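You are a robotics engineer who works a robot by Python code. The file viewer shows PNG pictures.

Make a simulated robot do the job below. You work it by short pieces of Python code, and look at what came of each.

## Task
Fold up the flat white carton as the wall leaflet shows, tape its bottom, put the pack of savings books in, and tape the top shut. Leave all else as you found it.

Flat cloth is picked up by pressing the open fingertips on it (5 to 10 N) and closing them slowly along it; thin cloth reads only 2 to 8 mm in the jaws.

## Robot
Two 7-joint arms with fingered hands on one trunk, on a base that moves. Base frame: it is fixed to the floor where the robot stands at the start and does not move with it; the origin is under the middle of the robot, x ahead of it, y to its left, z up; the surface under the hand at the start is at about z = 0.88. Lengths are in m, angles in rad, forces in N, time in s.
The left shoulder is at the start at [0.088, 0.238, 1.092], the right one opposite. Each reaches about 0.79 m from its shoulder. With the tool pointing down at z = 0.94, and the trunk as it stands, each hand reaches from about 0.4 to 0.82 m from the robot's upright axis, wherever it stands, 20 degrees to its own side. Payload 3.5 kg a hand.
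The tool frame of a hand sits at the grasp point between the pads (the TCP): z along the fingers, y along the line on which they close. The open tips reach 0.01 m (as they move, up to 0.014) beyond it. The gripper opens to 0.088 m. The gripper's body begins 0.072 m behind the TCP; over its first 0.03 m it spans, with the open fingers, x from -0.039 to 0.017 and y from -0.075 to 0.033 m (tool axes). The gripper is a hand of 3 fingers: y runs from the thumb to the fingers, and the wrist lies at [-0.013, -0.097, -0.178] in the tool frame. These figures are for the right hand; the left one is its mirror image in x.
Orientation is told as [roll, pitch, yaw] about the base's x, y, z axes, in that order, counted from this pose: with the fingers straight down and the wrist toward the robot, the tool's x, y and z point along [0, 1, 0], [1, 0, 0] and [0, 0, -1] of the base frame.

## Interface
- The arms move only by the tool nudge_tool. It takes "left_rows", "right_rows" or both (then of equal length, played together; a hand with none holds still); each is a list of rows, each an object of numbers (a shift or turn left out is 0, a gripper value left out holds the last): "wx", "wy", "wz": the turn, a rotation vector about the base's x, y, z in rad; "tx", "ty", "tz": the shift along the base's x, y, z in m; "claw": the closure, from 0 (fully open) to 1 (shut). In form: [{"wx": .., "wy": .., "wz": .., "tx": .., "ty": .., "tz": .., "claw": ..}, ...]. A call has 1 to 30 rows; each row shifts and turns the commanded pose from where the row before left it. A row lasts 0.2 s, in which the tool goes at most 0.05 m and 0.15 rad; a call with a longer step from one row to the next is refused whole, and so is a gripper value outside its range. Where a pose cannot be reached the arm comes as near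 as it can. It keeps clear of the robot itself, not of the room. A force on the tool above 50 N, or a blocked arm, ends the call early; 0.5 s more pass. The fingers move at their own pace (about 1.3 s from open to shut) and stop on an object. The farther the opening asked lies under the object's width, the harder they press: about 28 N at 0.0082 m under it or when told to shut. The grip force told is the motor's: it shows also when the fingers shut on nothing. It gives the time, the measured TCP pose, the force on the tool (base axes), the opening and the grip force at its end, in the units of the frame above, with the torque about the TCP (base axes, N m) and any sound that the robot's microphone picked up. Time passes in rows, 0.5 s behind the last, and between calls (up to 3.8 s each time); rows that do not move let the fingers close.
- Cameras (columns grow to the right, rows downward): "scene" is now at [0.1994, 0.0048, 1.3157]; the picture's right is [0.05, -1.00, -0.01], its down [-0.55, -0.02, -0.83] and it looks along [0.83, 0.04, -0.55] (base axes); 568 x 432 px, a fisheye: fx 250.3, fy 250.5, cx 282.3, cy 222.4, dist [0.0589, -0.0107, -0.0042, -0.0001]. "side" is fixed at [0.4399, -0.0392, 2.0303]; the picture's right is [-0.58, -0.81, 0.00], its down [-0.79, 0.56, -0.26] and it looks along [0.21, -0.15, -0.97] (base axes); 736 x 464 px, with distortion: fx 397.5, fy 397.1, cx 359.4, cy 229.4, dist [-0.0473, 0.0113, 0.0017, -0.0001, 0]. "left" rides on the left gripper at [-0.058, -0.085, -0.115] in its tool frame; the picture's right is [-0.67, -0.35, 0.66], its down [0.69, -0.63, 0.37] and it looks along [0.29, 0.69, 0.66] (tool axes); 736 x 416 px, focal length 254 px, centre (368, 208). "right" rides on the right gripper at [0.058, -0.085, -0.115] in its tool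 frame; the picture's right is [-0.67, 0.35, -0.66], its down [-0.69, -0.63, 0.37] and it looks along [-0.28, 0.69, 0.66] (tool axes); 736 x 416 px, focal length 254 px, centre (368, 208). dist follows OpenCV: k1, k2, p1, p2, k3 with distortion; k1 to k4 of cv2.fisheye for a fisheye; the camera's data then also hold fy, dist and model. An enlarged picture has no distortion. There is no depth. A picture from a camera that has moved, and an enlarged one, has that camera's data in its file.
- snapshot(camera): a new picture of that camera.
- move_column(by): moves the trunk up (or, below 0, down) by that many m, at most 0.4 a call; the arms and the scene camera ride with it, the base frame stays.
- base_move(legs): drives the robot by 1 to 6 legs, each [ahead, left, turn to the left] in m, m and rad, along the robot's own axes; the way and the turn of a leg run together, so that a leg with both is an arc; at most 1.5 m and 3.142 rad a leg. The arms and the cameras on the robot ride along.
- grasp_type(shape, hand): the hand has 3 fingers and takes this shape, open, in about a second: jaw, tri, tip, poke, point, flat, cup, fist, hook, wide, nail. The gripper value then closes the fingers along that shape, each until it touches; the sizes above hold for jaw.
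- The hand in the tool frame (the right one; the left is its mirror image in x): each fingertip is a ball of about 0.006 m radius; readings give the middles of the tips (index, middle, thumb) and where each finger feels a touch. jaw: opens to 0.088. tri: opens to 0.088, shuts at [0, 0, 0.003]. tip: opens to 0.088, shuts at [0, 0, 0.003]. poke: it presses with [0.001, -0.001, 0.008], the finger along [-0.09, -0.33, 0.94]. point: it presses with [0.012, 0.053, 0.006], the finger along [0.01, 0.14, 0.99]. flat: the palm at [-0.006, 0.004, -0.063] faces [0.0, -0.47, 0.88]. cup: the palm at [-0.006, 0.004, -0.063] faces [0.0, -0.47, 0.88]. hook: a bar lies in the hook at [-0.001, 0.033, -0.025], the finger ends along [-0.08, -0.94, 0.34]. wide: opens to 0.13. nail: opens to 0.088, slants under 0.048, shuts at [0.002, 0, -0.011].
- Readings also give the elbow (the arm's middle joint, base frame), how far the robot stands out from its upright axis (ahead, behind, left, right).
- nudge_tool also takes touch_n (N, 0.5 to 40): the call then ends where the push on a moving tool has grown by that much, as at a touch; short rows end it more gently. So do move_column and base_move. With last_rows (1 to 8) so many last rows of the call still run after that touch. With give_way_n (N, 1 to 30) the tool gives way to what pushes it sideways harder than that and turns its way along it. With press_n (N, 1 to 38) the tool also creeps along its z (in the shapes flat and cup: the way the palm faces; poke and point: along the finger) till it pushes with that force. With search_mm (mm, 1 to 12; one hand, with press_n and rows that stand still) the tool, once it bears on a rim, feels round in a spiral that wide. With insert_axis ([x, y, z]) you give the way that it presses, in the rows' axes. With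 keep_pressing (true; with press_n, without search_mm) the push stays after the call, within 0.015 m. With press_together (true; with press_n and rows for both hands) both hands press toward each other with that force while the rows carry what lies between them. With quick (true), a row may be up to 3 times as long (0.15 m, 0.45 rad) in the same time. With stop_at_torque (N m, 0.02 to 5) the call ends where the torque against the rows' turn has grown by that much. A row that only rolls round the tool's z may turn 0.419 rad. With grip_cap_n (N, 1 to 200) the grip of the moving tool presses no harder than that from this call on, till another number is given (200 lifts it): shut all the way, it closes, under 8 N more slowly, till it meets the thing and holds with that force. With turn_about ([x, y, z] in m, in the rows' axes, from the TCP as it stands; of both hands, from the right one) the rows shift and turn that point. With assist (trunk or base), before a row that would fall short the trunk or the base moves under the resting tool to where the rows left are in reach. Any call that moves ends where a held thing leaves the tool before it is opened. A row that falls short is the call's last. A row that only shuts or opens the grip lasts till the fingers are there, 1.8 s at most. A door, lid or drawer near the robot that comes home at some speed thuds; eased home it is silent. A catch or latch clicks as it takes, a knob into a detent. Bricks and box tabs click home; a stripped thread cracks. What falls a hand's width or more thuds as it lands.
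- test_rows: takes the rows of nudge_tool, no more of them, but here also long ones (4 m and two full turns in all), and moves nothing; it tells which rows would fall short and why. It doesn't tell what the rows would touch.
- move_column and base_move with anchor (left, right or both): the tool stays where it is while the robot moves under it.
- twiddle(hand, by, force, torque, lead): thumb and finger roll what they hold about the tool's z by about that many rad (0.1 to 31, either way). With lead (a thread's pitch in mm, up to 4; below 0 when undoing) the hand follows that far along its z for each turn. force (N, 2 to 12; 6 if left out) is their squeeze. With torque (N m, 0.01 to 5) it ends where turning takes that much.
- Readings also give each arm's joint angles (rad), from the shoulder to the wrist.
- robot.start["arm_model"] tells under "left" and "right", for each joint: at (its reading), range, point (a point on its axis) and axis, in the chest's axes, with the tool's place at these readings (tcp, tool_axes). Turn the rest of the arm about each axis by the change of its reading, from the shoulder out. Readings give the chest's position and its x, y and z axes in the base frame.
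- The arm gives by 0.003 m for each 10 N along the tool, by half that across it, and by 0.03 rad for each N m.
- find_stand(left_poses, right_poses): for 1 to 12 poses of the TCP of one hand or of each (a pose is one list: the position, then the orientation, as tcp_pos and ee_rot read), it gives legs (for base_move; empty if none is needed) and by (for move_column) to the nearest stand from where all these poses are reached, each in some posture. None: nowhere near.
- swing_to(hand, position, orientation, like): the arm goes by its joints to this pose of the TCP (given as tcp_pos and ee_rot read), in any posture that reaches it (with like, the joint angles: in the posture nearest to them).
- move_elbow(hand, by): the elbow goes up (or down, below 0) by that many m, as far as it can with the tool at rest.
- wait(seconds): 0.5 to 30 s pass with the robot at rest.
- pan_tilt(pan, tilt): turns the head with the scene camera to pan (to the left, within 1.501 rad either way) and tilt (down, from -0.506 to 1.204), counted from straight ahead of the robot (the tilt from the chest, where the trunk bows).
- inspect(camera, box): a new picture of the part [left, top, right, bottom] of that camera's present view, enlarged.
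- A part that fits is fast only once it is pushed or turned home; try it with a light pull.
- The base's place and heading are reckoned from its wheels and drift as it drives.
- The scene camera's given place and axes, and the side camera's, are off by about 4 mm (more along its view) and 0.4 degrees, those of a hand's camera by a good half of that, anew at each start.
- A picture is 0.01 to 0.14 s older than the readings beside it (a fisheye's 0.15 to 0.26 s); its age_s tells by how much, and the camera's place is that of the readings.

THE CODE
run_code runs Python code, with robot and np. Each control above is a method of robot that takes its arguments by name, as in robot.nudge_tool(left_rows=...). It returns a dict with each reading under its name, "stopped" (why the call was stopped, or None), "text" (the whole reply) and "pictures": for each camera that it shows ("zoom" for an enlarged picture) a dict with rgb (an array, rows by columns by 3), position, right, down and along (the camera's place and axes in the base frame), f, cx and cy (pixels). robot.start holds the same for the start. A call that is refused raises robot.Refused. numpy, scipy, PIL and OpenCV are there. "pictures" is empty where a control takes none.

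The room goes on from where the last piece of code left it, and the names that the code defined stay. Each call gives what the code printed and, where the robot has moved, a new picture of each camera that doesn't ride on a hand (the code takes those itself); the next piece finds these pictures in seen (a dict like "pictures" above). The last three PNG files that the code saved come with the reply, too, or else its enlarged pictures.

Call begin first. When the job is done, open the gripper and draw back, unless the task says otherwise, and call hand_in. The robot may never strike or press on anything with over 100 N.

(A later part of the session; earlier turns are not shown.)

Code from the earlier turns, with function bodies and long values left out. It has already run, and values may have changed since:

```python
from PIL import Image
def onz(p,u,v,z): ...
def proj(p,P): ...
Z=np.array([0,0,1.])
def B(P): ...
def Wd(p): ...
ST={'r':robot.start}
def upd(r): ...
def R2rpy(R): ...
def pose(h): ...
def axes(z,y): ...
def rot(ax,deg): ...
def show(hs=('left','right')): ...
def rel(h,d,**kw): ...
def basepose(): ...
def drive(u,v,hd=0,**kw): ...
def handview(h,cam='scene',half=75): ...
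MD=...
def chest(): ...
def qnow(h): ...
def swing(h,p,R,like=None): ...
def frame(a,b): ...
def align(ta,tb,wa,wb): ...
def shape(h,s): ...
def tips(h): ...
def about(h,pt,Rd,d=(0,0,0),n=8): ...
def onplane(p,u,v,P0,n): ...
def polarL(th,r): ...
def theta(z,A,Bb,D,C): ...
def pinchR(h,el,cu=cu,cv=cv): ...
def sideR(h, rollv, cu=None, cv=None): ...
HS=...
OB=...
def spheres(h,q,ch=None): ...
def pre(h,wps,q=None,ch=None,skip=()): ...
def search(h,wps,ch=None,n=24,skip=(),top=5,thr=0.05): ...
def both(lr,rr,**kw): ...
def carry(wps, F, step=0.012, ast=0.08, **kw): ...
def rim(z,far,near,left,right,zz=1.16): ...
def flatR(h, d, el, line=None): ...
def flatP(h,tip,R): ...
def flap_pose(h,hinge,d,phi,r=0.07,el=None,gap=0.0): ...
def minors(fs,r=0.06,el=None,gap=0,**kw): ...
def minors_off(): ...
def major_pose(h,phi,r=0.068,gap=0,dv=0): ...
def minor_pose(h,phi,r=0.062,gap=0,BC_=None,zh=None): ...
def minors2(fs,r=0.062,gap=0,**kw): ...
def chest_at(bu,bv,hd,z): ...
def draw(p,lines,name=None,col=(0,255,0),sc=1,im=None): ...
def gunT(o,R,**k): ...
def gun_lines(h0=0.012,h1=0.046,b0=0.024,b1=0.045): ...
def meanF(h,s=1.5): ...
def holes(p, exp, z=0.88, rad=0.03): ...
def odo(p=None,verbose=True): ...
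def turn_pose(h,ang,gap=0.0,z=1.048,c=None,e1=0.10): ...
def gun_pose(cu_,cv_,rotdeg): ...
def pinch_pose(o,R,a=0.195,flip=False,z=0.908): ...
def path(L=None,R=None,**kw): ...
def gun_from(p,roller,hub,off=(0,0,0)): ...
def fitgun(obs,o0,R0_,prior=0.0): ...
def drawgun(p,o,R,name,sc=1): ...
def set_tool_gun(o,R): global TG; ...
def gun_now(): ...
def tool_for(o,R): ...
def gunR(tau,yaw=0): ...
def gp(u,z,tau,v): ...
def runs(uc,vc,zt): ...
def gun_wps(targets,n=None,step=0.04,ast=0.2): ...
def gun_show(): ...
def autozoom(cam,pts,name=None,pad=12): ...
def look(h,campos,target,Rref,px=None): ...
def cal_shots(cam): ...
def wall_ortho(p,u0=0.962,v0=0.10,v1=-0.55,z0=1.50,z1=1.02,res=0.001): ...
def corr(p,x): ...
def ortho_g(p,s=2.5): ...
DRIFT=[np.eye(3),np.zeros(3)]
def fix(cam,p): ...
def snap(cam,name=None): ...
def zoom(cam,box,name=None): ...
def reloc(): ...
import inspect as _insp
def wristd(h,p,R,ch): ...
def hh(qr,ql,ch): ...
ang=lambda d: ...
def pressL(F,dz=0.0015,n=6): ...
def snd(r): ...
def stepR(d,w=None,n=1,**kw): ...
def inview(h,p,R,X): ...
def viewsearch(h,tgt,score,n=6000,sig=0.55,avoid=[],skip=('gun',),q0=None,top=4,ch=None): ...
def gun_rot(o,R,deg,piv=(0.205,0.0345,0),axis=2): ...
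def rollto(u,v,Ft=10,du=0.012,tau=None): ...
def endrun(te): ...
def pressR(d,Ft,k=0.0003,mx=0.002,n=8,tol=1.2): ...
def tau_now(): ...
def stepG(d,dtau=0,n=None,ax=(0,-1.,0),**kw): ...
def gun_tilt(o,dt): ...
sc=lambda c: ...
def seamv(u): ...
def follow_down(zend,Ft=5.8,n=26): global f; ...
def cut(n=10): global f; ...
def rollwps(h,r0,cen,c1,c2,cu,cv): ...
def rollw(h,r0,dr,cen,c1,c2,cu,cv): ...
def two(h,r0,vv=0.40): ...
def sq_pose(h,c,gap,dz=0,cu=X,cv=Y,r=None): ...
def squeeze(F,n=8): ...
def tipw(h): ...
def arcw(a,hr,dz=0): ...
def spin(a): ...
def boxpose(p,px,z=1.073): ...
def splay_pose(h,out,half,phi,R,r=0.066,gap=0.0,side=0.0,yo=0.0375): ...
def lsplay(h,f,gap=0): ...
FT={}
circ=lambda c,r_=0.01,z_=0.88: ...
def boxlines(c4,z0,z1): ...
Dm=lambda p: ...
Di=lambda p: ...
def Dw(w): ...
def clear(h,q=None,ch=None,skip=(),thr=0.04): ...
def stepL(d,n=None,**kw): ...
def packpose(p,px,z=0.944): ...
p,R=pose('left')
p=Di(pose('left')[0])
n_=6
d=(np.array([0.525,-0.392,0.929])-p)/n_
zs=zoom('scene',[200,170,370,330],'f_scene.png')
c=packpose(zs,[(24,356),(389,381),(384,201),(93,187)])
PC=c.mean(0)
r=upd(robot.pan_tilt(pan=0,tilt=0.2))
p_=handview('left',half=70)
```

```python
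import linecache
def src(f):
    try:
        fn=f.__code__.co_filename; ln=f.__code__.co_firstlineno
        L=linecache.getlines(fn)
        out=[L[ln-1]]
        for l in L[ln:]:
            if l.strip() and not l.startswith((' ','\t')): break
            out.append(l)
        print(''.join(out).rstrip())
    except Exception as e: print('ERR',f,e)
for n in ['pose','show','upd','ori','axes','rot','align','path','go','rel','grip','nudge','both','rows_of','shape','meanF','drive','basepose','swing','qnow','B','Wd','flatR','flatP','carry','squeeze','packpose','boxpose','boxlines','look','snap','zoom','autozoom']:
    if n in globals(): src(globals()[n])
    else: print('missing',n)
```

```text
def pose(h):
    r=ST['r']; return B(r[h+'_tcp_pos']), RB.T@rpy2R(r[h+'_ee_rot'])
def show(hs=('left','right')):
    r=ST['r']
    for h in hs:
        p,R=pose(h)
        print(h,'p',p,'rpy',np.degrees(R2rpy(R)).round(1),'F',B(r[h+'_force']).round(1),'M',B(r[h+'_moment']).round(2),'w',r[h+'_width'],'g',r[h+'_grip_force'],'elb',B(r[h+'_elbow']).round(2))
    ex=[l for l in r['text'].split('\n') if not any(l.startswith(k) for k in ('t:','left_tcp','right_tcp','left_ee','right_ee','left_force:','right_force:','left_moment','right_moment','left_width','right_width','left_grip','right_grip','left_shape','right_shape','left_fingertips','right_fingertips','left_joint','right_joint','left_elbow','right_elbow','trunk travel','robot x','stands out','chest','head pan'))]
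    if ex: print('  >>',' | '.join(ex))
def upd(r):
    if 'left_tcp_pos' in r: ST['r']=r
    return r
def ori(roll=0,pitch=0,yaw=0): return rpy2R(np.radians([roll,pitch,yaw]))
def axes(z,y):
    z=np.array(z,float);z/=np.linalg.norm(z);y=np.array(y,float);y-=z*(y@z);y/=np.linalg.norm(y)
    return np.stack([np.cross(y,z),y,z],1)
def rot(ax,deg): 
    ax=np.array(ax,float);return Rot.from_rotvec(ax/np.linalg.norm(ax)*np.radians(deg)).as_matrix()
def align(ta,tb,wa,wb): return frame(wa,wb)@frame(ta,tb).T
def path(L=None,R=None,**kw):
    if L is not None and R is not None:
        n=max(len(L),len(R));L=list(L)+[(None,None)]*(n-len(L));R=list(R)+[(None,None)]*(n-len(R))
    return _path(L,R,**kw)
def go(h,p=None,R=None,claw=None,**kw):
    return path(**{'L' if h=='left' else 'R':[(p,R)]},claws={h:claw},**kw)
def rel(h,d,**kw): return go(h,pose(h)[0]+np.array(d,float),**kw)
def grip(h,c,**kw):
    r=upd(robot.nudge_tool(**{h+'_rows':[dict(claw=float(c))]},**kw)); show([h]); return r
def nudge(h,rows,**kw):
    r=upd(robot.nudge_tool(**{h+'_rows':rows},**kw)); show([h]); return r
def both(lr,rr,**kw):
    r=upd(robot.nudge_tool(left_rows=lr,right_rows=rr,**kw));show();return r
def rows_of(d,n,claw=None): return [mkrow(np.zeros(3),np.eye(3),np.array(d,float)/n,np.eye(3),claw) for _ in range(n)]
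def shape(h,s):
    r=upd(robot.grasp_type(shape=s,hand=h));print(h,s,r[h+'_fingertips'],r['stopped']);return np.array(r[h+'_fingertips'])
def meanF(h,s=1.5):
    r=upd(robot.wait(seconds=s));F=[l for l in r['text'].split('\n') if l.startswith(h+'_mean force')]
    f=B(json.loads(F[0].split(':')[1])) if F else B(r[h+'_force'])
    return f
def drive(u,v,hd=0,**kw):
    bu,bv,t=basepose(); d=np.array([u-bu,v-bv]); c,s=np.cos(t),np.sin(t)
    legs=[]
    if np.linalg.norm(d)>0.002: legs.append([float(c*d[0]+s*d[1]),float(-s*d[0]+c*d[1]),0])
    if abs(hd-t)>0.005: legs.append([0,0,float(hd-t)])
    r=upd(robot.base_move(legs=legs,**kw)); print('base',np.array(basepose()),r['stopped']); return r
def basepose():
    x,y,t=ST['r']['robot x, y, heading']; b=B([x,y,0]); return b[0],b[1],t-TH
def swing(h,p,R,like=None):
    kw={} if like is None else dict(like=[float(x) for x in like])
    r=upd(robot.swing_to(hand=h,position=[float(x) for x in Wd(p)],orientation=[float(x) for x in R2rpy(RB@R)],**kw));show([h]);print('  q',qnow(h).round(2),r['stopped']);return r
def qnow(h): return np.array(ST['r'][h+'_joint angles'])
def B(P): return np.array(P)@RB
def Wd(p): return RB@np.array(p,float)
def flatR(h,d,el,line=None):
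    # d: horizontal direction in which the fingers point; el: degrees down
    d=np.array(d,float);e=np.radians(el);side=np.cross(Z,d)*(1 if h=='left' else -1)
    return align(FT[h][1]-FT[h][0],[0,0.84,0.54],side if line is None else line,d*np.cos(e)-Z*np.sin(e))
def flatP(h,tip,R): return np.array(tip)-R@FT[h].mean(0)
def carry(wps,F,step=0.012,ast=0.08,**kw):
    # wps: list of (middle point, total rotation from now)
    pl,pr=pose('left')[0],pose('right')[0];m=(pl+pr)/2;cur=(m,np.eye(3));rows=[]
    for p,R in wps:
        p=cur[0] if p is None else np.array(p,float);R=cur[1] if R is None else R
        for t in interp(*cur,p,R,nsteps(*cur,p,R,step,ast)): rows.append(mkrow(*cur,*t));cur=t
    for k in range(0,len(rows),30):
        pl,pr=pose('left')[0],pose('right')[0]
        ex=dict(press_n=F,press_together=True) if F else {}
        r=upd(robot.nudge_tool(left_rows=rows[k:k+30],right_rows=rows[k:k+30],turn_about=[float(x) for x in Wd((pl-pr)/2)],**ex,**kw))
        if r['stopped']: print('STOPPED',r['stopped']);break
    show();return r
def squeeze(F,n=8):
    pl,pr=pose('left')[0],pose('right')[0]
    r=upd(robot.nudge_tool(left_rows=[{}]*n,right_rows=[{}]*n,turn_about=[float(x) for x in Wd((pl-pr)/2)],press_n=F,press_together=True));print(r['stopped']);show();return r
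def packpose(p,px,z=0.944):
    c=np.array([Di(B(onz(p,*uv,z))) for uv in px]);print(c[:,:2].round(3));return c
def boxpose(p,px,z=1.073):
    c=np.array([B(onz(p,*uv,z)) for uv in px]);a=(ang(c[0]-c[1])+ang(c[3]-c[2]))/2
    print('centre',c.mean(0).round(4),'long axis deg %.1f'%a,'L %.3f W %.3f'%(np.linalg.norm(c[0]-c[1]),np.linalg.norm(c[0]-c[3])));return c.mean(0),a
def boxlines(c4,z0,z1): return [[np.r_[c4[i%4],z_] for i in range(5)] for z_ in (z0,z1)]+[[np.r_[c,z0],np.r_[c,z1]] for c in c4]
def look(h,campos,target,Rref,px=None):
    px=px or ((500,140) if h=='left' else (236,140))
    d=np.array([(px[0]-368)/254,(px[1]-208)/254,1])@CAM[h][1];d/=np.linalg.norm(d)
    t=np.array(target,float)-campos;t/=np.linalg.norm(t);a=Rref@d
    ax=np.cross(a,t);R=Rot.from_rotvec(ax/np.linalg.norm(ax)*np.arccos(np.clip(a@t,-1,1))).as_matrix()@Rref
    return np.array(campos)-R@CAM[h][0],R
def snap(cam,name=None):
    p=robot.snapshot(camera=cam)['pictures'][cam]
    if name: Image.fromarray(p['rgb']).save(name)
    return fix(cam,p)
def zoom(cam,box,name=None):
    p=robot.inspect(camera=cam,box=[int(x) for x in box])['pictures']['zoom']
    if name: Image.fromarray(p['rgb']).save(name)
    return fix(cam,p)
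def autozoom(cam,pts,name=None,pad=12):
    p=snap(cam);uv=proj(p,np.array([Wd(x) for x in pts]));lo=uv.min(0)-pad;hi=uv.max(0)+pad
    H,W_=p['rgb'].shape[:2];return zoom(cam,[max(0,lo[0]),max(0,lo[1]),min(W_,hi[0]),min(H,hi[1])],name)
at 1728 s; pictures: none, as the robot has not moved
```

```python
for n in ['_path','mkrow','interp','nsteps','fk','ikstep','search','pre','clear','chest','chest_at','wristd','tipw','reloc','Dm','Di','Dw','draw','viewsearch','fix','onz','tri','minor_pose','minors2','major_pose','turn_pose','splay_pose','lsplay','sideR']:
    if n in globals(): src(globals()[n])
    else: print('missing',n)
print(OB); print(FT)
s=snap('side','a.png'); c=snap('scene','b.png')
show()
```

```text
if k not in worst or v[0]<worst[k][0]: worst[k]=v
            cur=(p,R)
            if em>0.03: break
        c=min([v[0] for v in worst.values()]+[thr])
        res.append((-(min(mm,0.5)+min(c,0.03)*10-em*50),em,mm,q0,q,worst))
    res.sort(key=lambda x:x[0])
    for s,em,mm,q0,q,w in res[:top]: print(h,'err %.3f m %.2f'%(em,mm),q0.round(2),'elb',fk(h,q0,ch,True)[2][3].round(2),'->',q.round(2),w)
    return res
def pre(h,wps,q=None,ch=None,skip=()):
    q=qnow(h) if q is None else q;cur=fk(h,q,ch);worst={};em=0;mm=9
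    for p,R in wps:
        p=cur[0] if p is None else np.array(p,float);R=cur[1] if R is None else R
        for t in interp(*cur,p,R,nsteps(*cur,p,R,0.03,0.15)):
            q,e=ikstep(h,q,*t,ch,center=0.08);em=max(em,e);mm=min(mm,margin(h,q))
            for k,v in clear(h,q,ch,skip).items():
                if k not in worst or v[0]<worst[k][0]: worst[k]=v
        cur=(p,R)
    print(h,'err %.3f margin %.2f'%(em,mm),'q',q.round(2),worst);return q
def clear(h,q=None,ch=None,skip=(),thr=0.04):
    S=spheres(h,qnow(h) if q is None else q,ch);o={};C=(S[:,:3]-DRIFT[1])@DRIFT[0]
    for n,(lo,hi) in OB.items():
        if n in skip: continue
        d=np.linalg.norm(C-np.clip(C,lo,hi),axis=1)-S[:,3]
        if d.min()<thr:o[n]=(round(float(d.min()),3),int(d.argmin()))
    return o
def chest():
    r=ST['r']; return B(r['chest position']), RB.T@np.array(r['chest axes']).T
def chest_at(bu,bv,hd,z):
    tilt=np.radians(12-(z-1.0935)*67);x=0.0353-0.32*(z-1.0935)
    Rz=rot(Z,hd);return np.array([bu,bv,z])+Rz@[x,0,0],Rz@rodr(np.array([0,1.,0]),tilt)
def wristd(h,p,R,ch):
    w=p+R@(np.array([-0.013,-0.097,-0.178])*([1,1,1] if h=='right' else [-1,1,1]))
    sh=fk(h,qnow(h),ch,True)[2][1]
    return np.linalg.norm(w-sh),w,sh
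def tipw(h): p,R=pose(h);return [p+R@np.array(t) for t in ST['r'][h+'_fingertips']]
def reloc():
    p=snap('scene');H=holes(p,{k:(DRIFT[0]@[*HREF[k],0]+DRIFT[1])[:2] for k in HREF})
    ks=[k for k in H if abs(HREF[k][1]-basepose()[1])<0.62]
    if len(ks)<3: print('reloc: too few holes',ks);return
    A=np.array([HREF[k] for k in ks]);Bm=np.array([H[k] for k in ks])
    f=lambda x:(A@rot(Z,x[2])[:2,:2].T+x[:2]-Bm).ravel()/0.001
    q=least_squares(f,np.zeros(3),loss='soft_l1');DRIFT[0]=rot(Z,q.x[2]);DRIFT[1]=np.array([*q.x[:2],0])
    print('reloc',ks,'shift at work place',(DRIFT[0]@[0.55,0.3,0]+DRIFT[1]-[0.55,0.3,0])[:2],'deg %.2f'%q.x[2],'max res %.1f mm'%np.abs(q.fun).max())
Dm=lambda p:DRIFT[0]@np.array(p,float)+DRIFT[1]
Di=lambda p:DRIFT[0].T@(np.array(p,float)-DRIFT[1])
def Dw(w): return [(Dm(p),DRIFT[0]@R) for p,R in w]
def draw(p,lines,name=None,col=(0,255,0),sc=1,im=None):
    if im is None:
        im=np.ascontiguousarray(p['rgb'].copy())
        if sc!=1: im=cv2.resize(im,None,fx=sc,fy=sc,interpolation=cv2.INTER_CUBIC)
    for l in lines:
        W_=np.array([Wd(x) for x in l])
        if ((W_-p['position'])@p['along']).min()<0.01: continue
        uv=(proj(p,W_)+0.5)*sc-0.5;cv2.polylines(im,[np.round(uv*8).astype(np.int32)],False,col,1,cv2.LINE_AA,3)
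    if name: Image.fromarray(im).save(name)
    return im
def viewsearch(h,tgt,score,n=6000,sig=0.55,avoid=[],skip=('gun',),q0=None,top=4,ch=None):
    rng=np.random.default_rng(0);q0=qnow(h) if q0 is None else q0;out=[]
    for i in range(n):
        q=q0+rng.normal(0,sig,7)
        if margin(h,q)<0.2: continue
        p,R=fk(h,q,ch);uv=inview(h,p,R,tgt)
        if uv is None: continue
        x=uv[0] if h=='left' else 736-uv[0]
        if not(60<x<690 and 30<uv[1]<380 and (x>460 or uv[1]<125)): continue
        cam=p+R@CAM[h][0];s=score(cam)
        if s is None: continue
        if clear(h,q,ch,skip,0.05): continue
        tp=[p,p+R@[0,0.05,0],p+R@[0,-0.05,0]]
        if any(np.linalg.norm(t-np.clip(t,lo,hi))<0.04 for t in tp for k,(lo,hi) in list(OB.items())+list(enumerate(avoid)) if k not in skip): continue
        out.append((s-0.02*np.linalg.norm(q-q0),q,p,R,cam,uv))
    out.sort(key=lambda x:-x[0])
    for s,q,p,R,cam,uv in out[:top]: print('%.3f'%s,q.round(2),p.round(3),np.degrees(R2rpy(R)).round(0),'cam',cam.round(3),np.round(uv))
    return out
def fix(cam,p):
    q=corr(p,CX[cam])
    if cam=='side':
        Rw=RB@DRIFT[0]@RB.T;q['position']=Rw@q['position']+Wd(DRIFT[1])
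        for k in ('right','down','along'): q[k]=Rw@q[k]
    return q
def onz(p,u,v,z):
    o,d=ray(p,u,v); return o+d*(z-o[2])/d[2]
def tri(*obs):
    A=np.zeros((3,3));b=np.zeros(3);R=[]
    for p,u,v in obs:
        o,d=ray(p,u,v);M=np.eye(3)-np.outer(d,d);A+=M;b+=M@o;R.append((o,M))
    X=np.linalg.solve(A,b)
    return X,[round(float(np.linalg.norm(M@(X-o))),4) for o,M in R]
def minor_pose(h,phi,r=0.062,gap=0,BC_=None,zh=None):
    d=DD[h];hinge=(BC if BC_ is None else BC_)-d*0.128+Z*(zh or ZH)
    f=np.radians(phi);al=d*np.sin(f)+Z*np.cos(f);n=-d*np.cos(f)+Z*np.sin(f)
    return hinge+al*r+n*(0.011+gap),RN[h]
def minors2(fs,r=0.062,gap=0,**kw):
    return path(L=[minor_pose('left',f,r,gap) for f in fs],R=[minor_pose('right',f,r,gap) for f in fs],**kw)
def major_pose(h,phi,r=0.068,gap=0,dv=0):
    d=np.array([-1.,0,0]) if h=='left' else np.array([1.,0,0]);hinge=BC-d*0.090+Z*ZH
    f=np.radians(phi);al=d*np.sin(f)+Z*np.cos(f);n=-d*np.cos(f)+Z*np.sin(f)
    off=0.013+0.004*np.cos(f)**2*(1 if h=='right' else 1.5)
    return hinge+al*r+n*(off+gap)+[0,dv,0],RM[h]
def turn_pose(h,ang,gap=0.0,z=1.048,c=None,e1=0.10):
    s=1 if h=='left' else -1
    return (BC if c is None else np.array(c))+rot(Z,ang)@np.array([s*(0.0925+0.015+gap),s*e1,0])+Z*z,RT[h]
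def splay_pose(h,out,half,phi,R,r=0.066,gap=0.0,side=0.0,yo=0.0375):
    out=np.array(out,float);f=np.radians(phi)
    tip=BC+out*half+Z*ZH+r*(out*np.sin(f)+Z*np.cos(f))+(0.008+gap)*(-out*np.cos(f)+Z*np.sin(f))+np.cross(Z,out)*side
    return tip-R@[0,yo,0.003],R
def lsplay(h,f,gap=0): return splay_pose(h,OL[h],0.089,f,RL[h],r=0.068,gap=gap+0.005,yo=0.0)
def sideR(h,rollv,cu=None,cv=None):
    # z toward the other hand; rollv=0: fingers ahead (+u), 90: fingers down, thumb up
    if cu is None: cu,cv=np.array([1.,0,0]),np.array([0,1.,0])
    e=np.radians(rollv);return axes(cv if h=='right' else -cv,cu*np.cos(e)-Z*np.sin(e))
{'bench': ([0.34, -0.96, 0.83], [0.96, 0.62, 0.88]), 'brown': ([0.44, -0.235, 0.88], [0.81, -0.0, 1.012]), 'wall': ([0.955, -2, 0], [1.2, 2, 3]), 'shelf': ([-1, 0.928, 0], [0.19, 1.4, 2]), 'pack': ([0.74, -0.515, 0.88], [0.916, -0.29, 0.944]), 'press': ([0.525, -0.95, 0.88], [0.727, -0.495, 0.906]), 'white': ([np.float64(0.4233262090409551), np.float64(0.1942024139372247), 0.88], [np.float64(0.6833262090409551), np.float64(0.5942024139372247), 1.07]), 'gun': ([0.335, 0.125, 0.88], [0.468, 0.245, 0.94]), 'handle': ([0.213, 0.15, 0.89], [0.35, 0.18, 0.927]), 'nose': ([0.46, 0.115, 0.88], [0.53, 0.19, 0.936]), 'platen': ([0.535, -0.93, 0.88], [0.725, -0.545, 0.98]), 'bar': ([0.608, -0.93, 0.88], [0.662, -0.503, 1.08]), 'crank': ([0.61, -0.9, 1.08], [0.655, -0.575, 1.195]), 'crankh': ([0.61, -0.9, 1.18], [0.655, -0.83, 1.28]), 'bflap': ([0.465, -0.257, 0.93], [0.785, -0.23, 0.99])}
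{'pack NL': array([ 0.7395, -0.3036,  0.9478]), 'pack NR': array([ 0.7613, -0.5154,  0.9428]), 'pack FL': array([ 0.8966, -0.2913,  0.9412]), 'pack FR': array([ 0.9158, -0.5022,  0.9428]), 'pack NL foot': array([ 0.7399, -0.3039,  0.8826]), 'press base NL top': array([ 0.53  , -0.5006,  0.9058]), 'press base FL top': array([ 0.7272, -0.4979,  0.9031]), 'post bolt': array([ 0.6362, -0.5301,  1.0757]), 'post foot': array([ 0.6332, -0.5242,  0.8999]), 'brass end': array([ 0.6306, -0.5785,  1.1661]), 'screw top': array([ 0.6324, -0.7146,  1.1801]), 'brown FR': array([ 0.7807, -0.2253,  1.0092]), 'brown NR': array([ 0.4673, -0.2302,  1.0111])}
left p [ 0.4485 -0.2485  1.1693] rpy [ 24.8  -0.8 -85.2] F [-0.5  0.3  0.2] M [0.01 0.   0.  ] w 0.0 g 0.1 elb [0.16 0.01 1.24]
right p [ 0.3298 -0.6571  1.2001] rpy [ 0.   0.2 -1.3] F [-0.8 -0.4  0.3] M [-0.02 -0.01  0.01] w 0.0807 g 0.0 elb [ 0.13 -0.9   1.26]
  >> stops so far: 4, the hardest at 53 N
at 1728 s; pictures: a.png, b.png
```

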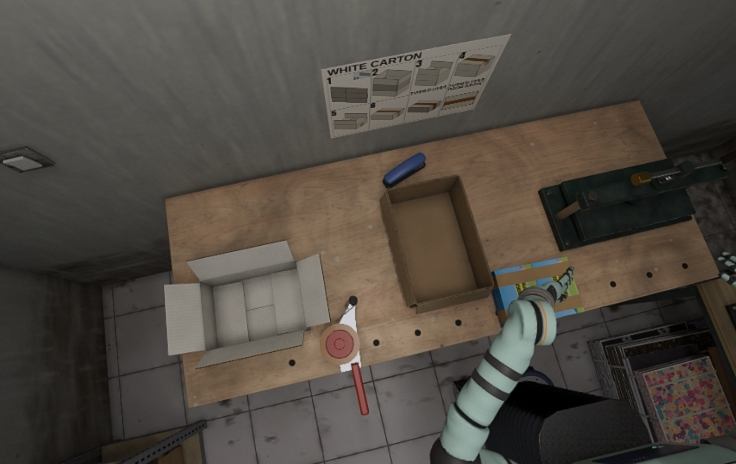

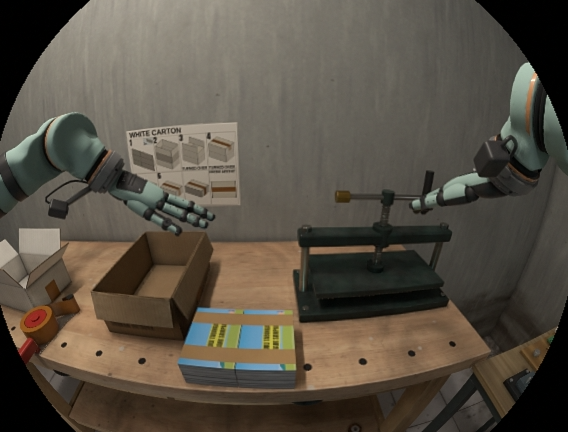

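```python
for n in ['_path','mkrow','fk','ikstep','search','spheres','margin']:
    if n in globals(): src(globals()[n])
z=zoom('side',[310,25,520,150],'a.png')
z=zoom('scene',[160,280,330,410],'b.png')
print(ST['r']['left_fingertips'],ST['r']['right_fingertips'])
```

```text
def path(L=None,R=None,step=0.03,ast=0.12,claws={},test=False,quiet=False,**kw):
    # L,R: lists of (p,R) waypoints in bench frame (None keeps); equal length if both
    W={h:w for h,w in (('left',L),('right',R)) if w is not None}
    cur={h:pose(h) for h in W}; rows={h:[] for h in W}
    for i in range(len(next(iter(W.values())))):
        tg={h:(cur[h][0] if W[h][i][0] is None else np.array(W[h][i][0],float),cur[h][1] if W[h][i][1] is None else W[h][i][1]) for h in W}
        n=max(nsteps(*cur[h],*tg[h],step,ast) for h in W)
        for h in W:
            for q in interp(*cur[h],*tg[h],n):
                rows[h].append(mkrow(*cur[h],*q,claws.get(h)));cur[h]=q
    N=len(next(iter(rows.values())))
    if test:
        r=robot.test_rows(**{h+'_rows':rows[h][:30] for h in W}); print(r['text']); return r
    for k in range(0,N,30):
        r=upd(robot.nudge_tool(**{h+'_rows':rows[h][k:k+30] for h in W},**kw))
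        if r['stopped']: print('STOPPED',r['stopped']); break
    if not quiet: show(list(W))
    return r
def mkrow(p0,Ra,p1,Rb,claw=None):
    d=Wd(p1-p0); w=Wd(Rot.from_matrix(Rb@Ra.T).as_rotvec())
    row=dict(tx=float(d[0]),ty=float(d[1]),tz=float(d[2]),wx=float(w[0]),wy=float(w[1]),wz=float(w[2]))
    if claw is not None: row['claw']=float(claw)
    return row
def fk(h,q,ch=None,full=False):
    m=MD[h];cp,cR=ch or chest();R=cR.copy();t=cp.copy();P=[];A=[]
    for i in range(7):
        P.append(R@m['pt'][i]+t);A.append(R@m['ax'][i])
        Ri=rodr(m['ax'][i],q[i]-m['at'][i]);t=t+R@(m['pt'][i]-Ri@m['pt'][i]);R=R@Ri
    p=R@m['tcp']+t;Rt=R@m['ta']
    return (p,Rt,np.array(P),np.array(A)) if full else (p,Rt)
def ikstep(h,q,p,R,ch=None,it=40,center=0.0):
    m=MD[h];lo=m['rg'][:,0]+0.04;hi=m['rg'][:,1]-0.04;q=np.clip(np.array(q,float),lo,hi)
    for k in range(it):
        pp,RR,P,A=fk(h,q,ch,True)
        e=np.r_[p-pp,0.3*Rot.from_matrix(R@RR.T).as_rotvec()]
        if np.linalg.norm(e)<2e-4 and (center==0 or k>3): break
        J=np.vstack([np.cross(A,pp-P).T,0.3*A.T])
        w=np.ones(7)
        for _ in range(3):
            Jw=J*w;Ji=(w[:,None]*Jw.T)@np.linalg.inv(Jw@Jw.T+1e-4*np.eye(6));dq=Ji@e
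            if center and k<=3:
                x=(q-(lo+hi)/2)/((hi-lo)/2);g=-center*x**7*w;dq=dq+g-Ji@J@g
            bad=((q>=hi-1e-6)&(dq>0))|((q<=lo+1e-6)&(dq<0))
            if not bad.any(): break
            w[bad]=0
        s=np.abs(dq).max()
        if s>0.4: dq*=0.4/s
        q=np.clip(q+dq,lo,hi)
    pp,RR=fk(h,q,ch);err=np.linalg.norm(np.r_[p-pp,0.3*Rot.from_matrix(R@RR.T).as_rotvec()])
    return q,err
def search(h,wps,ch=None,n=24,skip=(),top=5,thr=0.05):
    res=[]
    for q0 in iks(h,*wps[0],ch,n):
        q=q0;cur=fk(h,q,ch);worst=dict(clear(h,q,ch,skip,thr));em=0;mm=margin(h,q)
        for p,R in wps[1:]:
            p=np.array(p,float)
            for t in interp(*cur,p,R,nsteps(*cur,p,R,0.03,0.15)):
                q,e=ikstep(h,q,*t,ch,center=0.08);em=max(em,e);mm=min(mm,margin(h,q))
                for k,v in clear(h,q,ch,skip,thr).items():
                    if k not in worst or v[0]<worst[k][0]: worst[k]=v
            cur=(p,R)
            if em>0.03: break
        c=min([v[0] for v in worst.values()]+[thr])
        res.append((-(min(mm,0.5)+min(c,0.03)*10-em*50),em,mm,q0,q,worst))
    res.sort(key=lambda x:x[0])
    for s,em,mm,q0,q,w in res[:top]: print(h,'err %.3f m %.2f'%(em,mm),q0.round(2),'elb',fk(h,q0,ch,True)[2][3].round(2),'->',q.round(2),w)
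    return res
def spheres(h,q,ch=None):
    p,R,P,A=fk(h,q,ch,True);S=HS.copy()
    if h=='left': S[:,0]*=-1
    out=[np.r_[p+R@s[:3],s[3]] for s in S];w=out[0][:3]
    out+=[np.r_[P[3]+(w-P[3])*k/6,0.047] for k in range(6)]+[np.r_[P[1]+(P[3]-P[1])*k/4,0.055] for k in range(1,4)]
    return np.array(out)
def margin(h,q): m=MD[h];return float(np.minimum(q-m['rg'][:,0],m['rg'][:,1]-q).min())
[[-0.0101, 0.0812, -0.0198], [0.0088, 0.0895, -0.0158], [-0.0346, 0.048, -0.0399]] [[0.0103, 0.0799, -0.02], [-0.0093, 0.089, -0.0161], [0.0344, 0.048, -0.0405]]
at 1728 s; pictures: a.png, b.png
```

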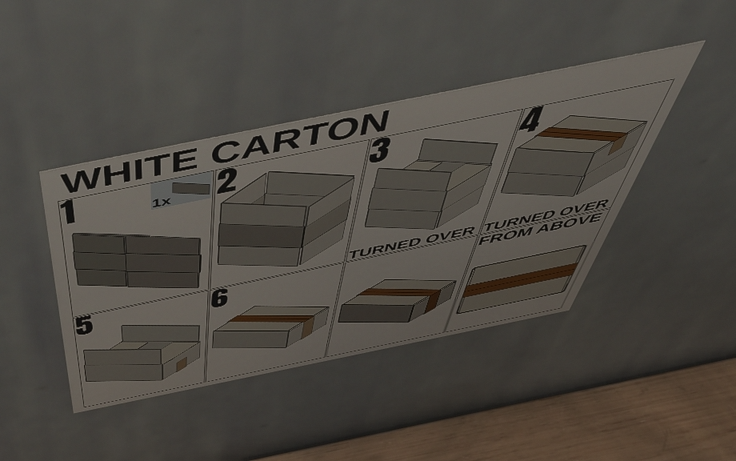

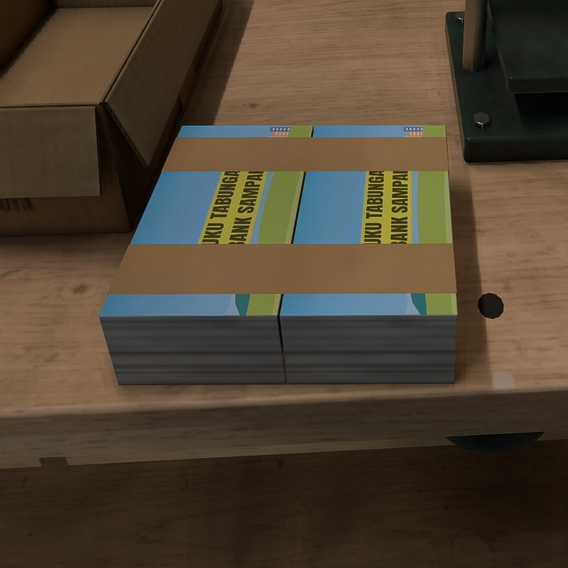

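```python
z1=zoom('scene',[110,165,225,250],'a.png')
z2=zoom('side',[520,250,590,320],'b.png')
print(HS)
for t in tipw('left'): print(t, proj(z1,np.array([Wd(t)])), np.linalg.norm(Wd(t)-z1['position']), z1['f'])
print(MD['left']['rg'],MD['right']['rg'])
p=snap('left','c.png')
```

```text
[[-0.013 -0.097 -0.178  0.052]
 [-0.013 -0.06  -0.128  0.04 ]
 [-0.008 -0.035 -0.095  0.026]
 [-0.004 -0.008 -0.078  0.024]
 [ 0.     0.015 -0.062  0.018]
 [ 0.    -0.03  -0.06   0.018]
 [ 0.062 -0.094 -0.124  0.024]]
[ 0.4379 -0.3307  1.1842] [[477.4611 364.9117]] 0.3917269952040794 983.0
[ 0.4574 -0.3373  1.1886] [[506.2753 334.5581]] 0.4055128652452223 983.0
[ 0.4046 -0.3001  1.1917] [[358.8687 385.0349]] 0.3702826099284539 983.0
[[-1.1519  2.9671]
 [-0.4014  2.5656]
 [-2.5656  2.5656]
 [ 0.0349  2.5133]
 [-2.8623  2.8623]
 [-2.8623  2.8623]
 [-3.002   3.002 ]] [[-1.1519  2.9671]
 [-0.4014  2.5656]
 [-2.5656  2.5656]
 [ 0.0349  2.5133]
 [-2.8623  2.8623]
 [-2.8623  2.8623]
 [-3.002   3.002 ]]
at 1728 s; pictures: a.png, b.png, c.png
```

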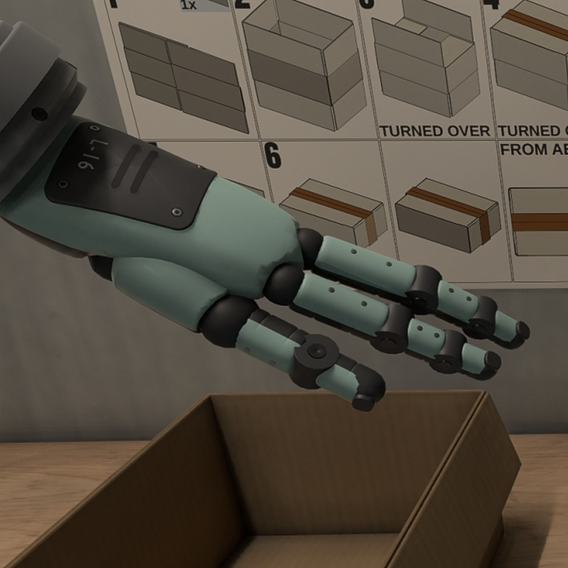

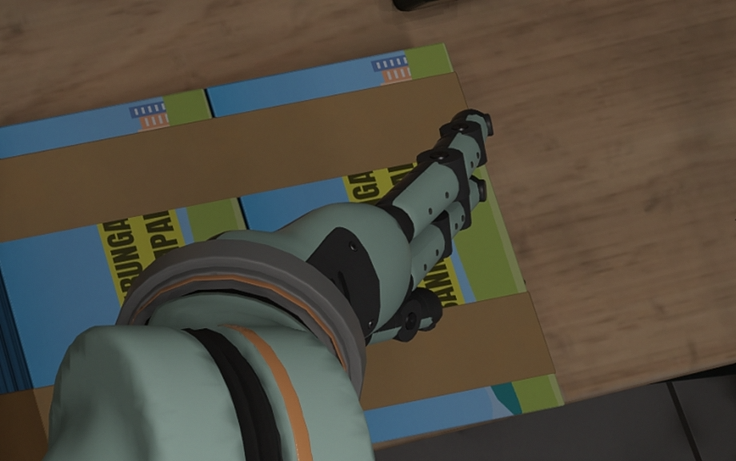

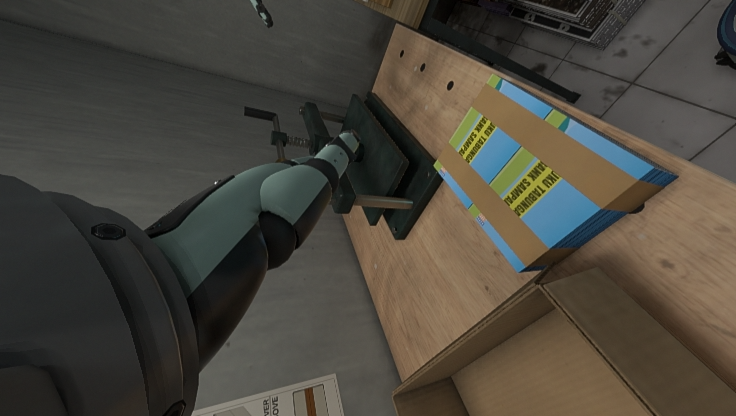

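```python
FT={'left':np.array(ST['r']['left_fingertips'])[:2],'right':np.array(ST['r']['right_fingertips'])[:2]} if not isinstance(FT.get('left',None),np.ndarray) else FT
print(FT.keys())
FTT={h:np.array(ST['r'][h+'_fingertips']) for h in ('left','right')}
nT=np.array([0,-0.47,0.883]);fT=np.array([0,0.883,0.47])
def sqR(h,tilt,inw=0,yaw=0):
    n=np.array([0,-1.,0]) if h=='left' else np.array([0,1.,0]);t=np.radians(tilt)
    f=np.array([np.sin(t),0,-np.cos(t)]);i=np.radians(inw)
    f2=f*np.cos(i)+n*np.sin(i);n2=n*np.cos(i)-f*np.sin(i)
    return rot(Z,yaw)@align(nT,fT,n2,f2)
def sqP(h,c,gap,tilt,inw=0,yaw=0,half=0.107):
    R=sqR(h,tilt,inw,yaw);s=1 if h=='left' else -1
    tip=np.array(c)+rot(Z,yaw)@[0,s*(half+0.006+gap),0]
    return tip-R@FTT[h][:2].mean(0),R
OB['pack']=([0.353,-0.48,0.88],[0.511,-0.265,0.944])
for h in ('left','right'):
    p,R=sqP(h,[0.432,-0.42,0.925],0,20);print(h,p,np.degrees(R2rpy(R)).round(1),[(p+R@t).round(4) for t in FTT[h]])
for cz in (1.10,1.2,1.27):
  for rel_ in (0.53,0.46):
    ch=chest_at(0.432-rel_,-0.42,0,cz);print('--- chest',cz,rel_)
    for h in ('left','right'):
        search(h,[sqP(h,[0.432,-0.42,z],0,20) for z in (0.925,1.05,1.15)],ch,top=2,skip=('pack',))
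```

```text
dict_keys(['left', 'right'])
left [ 0.4085 -0.3628  0.9877] [-37.8  56.   57.3] [array([ 0.4393, -0.3072,  0.9326]), array([ 0.4247, -0.3068,  0.9174]), array([ 0.4491, -0.305 ,  0.9774])]
right [ 0.4089 -0.4774  0.9869] [ 37.8  56.  -57.3] [array([ 0.4395, -0.5326,  0.933 ]), array([ 0.4245, -0.5334,  0.917 ]), array([ 0.4492, -0.5357,  0.9767])]
--- chest 1.1 0.53
left err 0.000 m 0.47 [ 1.19  0.9  -0.63  2.04 -2.39  1.77 -0.97] elb [ 0.23 -0.01  1.03] -> [ 1.85  1.02 -0.76  1.69 -2.    1.97 -1.09] {}
left err 0.000 m 0.45 [ 1.79  1.2  -1.44  2.06 -1.86  1.05 -0.62] elb [0.22 0.01 1.18] -> [ 2.2   1.18 -1.3   1.7  -1.55  1.56 -1.01] {}
right err 0.000 m 0.47 [ 1.19  0.9  -0.64  2.04 -2.39  1.76 -0.97] elb [ 0.23 -0.83  1.03] -> [ 1.85  1.02 -0.76  1.69 -2.    1.97 -1.09] {}
right err 0.000 m 0.45 [ 1.79  1.19 -1.44  2.06 -1.86  1.04 -0.62] elb [ 0.22 -0.85  1.18] -> [ 2.2   1.18 -1.3   1.7  -1.55  1.56 -1.01] {}
--- chest 1.1 0.46
left err 0.000 m 0.21 [ 0.98  0.7  -0.38  2.3   1.98 -2.25 -2.66] elb [ 0.28 -0.04  0.96] -> [ 1.74  0.97 -0.49  1.93  2.57 -2.23 -2.55] {'bench': (0.047, 7)}
left err 0.000 m 0.20 [ 1.16  0.99 -0.64  2.31 -2.38  1.77 -0.76] elb [0.28 0.01 1.04] -> [ 1.84  1.1  -0.67  1.94 -1.94  1.99 -0.9 ] {}
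right err 0.000 m 0.21 [ 0.98  0.7  -0.38  2.3   1.98 -2.25 -2.66] elb [ 0.28 -0.8   0.96] -> [ 1.73  0.97 -0.49  1.93  2.56 -2.23 -2.55] {'bench': (0.047, 7)}
right err 0.000 m 0.20 [ 1.16  0.99 -0.64  2.31 -2.38  1.77 -0.76] elb [ 0.28 -0.85  1.04] -> [ 1.84  1.1  -0.67  1.94 -1.94  1.99 -0.9 ] {}
--- chest 1.2 0.53
left err 0.000 m 0.59 [ 1.27  0.99 -1.25  1.89 -2.14  1.08 -0.72] elb [ 0.2  -0.    1.18] -> [ 1.73  1.1  -1.14  1.79 -1.77  1.45 -0.94] {}
left err 0.000 m 0.11 [ 2.16  0.74 -2.45  1.87 -1.09  0.06 -0.64] elb [ 0.22 -0.12  1.37] -> [ 2.29  1.12 -1.92  1.79 -1.19  0.96 -0.99] {}
right err 0.000 m 0.60 [ 1.27  0.98 -1.25  1.88 -2.14  1.08 -0.72] elb [ 0.2  -0.84  1.18] -> [ 1.73  1.1  -1.14  1.79 -1.77  1.45 -0.94] {}
right err 0.000 m 0.11 [ 2.15  0.74 -2.45  1.87 -1.09  0.06 -0.64] elb [ 0.22 -0.72  1.37] -> [ 2.29  1.11 -1.92  1.79 -1.19  0.96 -0.99] {}
--- chest 1.2 0.46
left err 0.000 m 0.31 [ 1.22  1.07 -1.24  2.18 -2.32  1.13 -0.51] elb [0.25 0.02 1.18] -> [ 1.7   1.2  -1.05  2.07 -1.79  1.46 -0.74] {}
left err 0.035 m 0.04 [ 1.72  1.08 -1.85  2.18  1.29 -0.7  -2.91] elb [ 0.27 -0.01  1.28] -> [ 1.49  1.08 -0.77  2.06  2.2  -1.72 -2.9 ] {}
right err 0.000 m 0.31 [ 1.22  1.07 -1.25  2.17 -2.32  1.13 -0.51] elb [ 0.25 -0.86  1.18] -> [ 1.7   1.2  -1.06  2.07 -1.79  1.46 -0.74] {}
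right err 0.035 m 0.04 [ 2.22  0.78 -2.48  2.15  0.3  -0.22 -1.88] elb [ 0.27 -0.72  1.39] -> [ 1.49  1.08 -0.77  2.06  2.2  -1.72 -2.9 ] {}
--- chest 1.27 0.53
left err 0.000 m 0.70 [ 1.12  0.85 -1.33  1.69 -2.15  0.93 -0.77] elb [ 0.18 -0.02  1.21] -> [ 1.54  1.03 -1.23  1.78 -1.81  1.27 -0.91] {}
left err 0.000 m 0.14 [ 1.86  0.61 -2.42  1.68  2.33 -0.    2.2 ] elb [ 0.22 -0.13  1.38] -> [ 2.14  1.   -2.06  1.78  2.4  -0.71  2.52] {}
right err 0.000 m 0.70 [ 1.12  0.85 -1.33  1.69 -2.15  0.93 -0.78] elb [ 0.18 -0.82  1.21] -> [ 1.54  1.03 -1.23  1.78 -1.81  1.27 -0.91] {}
right err 0.000 m 0.15 [ 1.86  0.61 -2.42  1.67  2.33 -0.01  2.2 ] elb [ 0.22 -0.71  1.38] -> [ 2.13  0.99 -2.06  1.77  2.4  -0.71  2.52] {}
--- chest 1.27 0.46
left err 0.000 m 0.40 [ 1.05  0.95 -1.34  1.99 -2.39  0.99 -0.54] elb [0.23 0.01 1.21] -> [ 1.51  1.14 -1.17  2.08 -1.89  1.29 -0.7 ] {}
left err 0.004 m 0.04 [ 1.97  0.59 -2.53  1.97  2.73  0.28  1.72] elb [ 0.28 -0.15  1.41] -> [ 2.32  1.07 -2.19  2.07  2.23 -0.57  2.71] {}
right err 0.000 m 0.40 [ 1.05  0.95 -1.34  1.99 -2.39  0.99 -0.54] elb [ 0.23 -0.85  1.21] -> [ 1.51  1.14 -1.17  2.08 -1.89  1.29 -0.7 ] {}
right err 0.004 m 0.04 [ 1.96  0.59 -2.53  1.97  2.72  0.28  1.72] elb [ 0.29 -0.69  1.4 ] -> [ 2.32  1.07 -2.19  2.07  2.23 -0.56  2.71] {}
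at 1728 s; pictures: none, as the robot has not moved
```

```python
r=upd(robot.move_column(by=0.14));print(r['stopped'],chest()[0]);show()
drive(-0.09,-0.395,basepose()[2])
qs=[1.54,1.03,-1.23,1.78,-1.81,1.27,-0.91]
for h in ('left','right'):
    p,R=sqP(h,[0.432,-0.385,1.14],0.02,20)
    print(h,pose(h)[0],p)
    swing(h,p,R,qs)
s=snap('side');reloc()
z=zoom('side',[470,220,620,340],'a.png')
```

```text
None [-0.1107 -0.4367  1.2462]
left p [ 0.4495 -0.2493  1.3089] rpy [ 24.8  -0.9 -85.3] F [0.5 1.4 0. ] M [-0.03  0.02  0.02] w 0.0 g 0.1 elb [ 0.16 -0.    1.36]
right p [ 0.3315 -0.6571  1.3389] rpy [-0.1  0.2 -1.3] F [-0.  -0.2  0.5] M [-0.01  0.02 -0.03] w 0.0807 g 0.1 elb [ 0.09 -0.89  1.41]
  >> stops so far: 4, the hardest at 53 N
base [-0.0915 -0.3921 -0.017 ] None
left [ 0.4594 -0.2003  1.3079] [ 0.4085 -0.3078  1.2027]
left p [ 0.4087 -0.3077  1.2023] rpy [-37.4  56.2  57.6] F [ 0.5 -0.4 -0.1] M [ 0.02  0.02 -0.03] w 0.0 g 0.1 elb [0.18 0.04 1.31]
  >> stops so far: 4, the hardest at 53 N
  q [ 1.53  1.18 -1.09  1.89 -1.82  1.38 -0.94] None
right [ 0.3383 -0.6153  1.3407] [ 0.4089 -0.4624  1.2019]
right p [ 0.4082 -0.4615  1.2021] rpy [ 37.4  56.1 -57.4] F [-0.   0.9  0. ] M [-0.02 -0.01  0.01] w 0.0807 g 0.1 elb [ 0.18 -0.81  1.33]
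  >> stops so far: 4, the hardest at 53 N
  q [ 1.6   1.08 -1.18  1.84 -1.81  1.33 -0.91] None
reloc [2, 3, 4, 8, 9, 10] shift at work place [-0.0031  0.0025] deg 0.18 max res 1.8 mm
at 1738 s; pictures: scene, side, a.png
```

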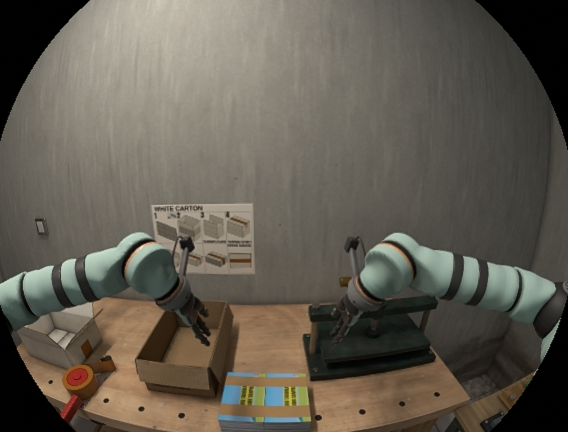

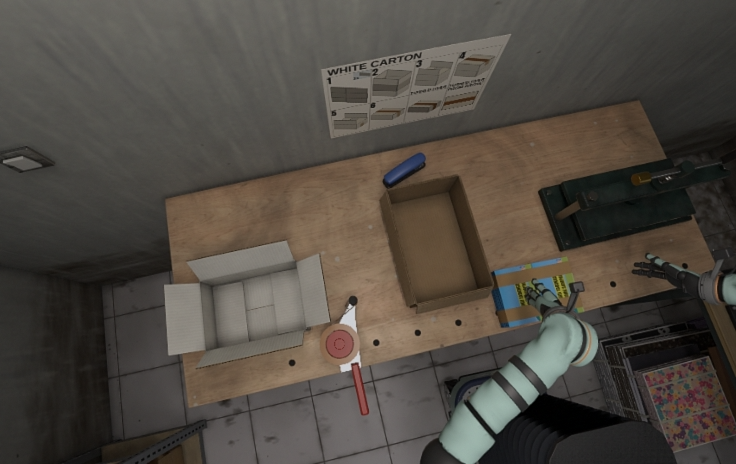

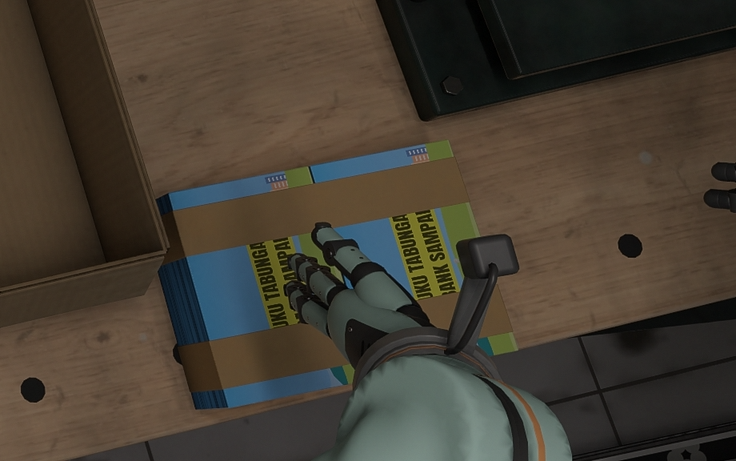

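```python
upd(robot.pan_tilt(pan=0,tilt=0.7))
c=snap('scene');
pk=np.array([[0.432+a*0.0785,-0.372+b*0.107] for a,b in ((-1,1),(1,1),(1,-1),(-1,-1))])
zc=autozoom('scene',[Dm(np.r_[p_,z_]) for p_ in pk for z_ in (0.88,0.944)]+[Dm([0.44,-0.2,1.01])],'a.png',pad=14)
draw(zc,[[Dm(x) for x in l] for l in boxlines(pk,0.88,0.944)],'b.png')
pl=snap('left','c.png')
```

```text
at 1740 s; pictures: scene, side, a.png, b.png, c.png
```

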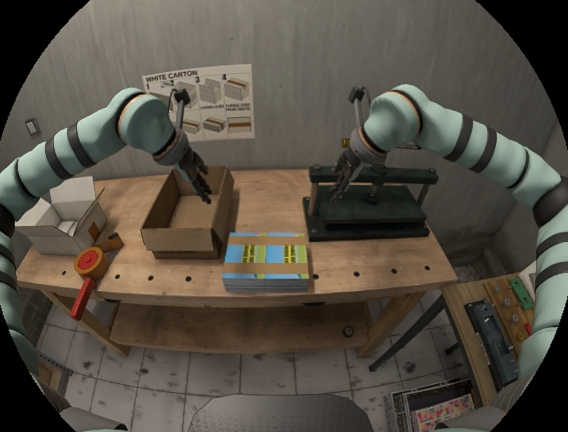

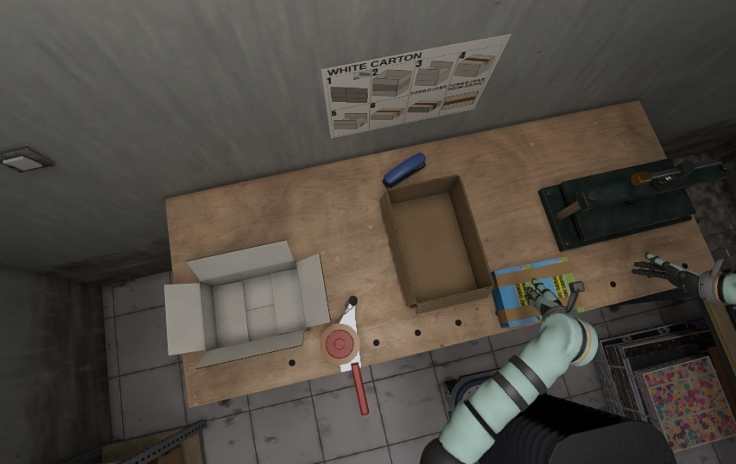

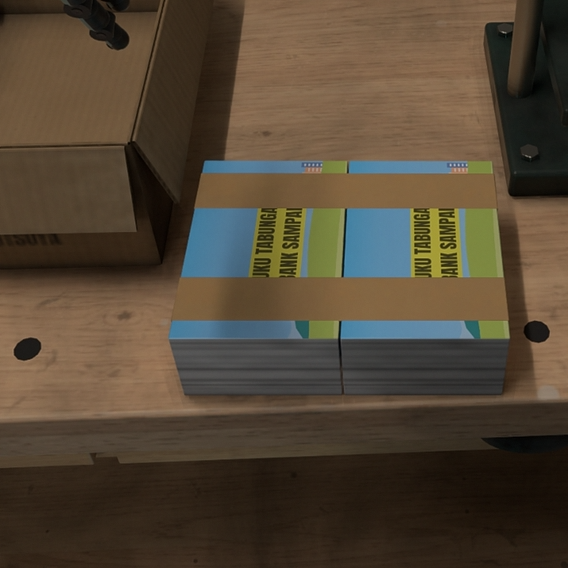

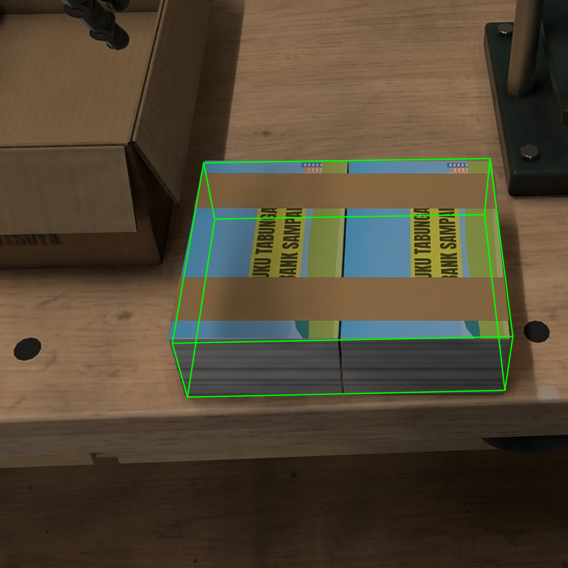

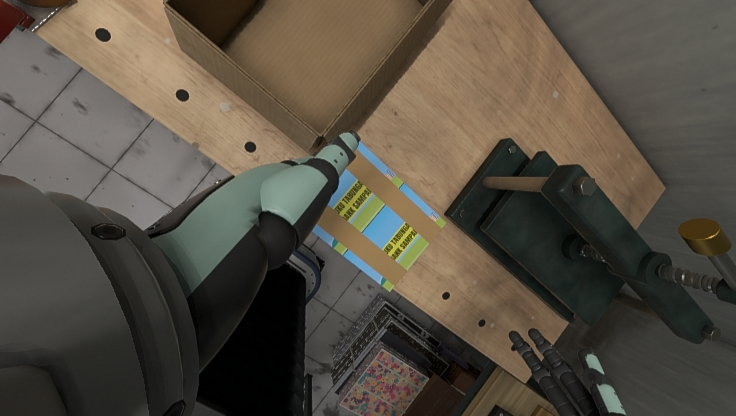

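```python
c4=np.array([B(onz(zc,*uv,0.944)) for uv in [(170,338),(204,161),(492,161),(510,338)]]);print(c4, c4.mean(0))
PC=c4.mean(0);print(ang(c4[0]-c4[3]),ang(c4[1]-c4[2]))
print(B(onz(zc,178,203,0.93)),B(onz(zc,133,145,1.011)),B(onz(zc,136,232,0.925)))
wl=[sqP('left',[PC[0]-0.004,PC[1],z_],0.006,28) for z_ in (1.06,0.97)]
wr=[sqP('right',[PC[0]-0.004,PC[1],z_],0.035,28) for z_ in (1.06,0.97)]
pre('left',wl);pre('right',wr)
path(L=wl[:1],R=wr[:1])
path(L=wl[1:],R=wr[1:],touch_n=3)
print(tipw('left'),tipw('right'))
zc=autozoom('scene',[Dm(np.r_[p_,z_]) for p_ in pk for z_ in (0.88,1.04)]+[Dm([0.44,-0.2,1.01]),[0.43,-0.55,0.95]],'a.png',pad=14)
pl=snap('left','b.png')
```

```text
[[ 0.3557 -0.2614  0.944 ]
 [ 0.5105 -0.2631  0.944 ]
 [ 0.5067 -0.4782  0.944 ]
 [ 0.3514 -0.4754  0.944 ]] [ 0.4311 -0.3695  0.944 ]
88.85290239041606 89.00485338420741
[ 0.4814 -0.2459  0.93  ] [ 0.4608 -0.2319  1.011 ] [ 0.4586 -0.2184  0.925 ]
left err 0.000 margin 0.43 q [ 1.17  1.12 -1.27  2.03 -2.31  0.95 -0.6 ] {}
right err 0.000 margin 0.49 q [ 1.28  1.02 -1.37  1.98 -2.32  0.93 -0.54] {}
left p [ 0.394  -0.3071  1.1187] rpy [-48.6  51.2  48.4] F [ 0.4 -0.5  0.4] M [-0.   -0.04  0.  ] w 0.0 g 0.1 elb [0.17 0.06 1.27]
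right p [ 0.3952 -0.4621  1.1181] rpy [ 48.8  51.3 -48.2] F [-0.4 -0.1 -0.1] M [-0.01 -0.01  0.02] w 0.0807 g 0.1 elb [ 0.17 -0.83  1.28]
  >> left joints allow a turn about the tool's z of: [4.538, -6.109] | right joints allow a turn about the tool's z of: [6.109, -0.698] | stops so far: 4, the hardest at 53 N
left p [ 0.3959 -0.3066  1.0292] rpy [-48.6  51.3  48.5] F [-0.4 -0.3  0.5] M [0.01 0.01 0.02] w 0.0 g 0.1 elb [0.17 0.06 1.22]
right p [ 0.3956 -0.4618  1.0267] rpy [ 48.1  50.9 -49.3] F [ 0.1 -0.6  0.3] M [-0.03 -0.02 -0.04] w 0.0807 g 0.0 elb [ 0.18 -0.83  1.22]
  >> left joints allow a turn about the tool's z of: [0.524, -6.283] | right joints allow a turn about the tool's z of: [6.283, -0.524] | stops so far: 4, the hardest at 53 N
[array([ 0.4341, -0.2511,  0.9787]), array([ 0.4217, -0.2507,  0.9617]), array([ 0.4376, -0.2488,  1.0244])] [array([ 0.4318, -0.5175,  0.9775]), array([ 0.4203, -0.5184,  0.96  ]), array([ 0.4365, -0.5204,  1.0226])]
at 1745 s; pictures: scene, side, a.png, b.png
```

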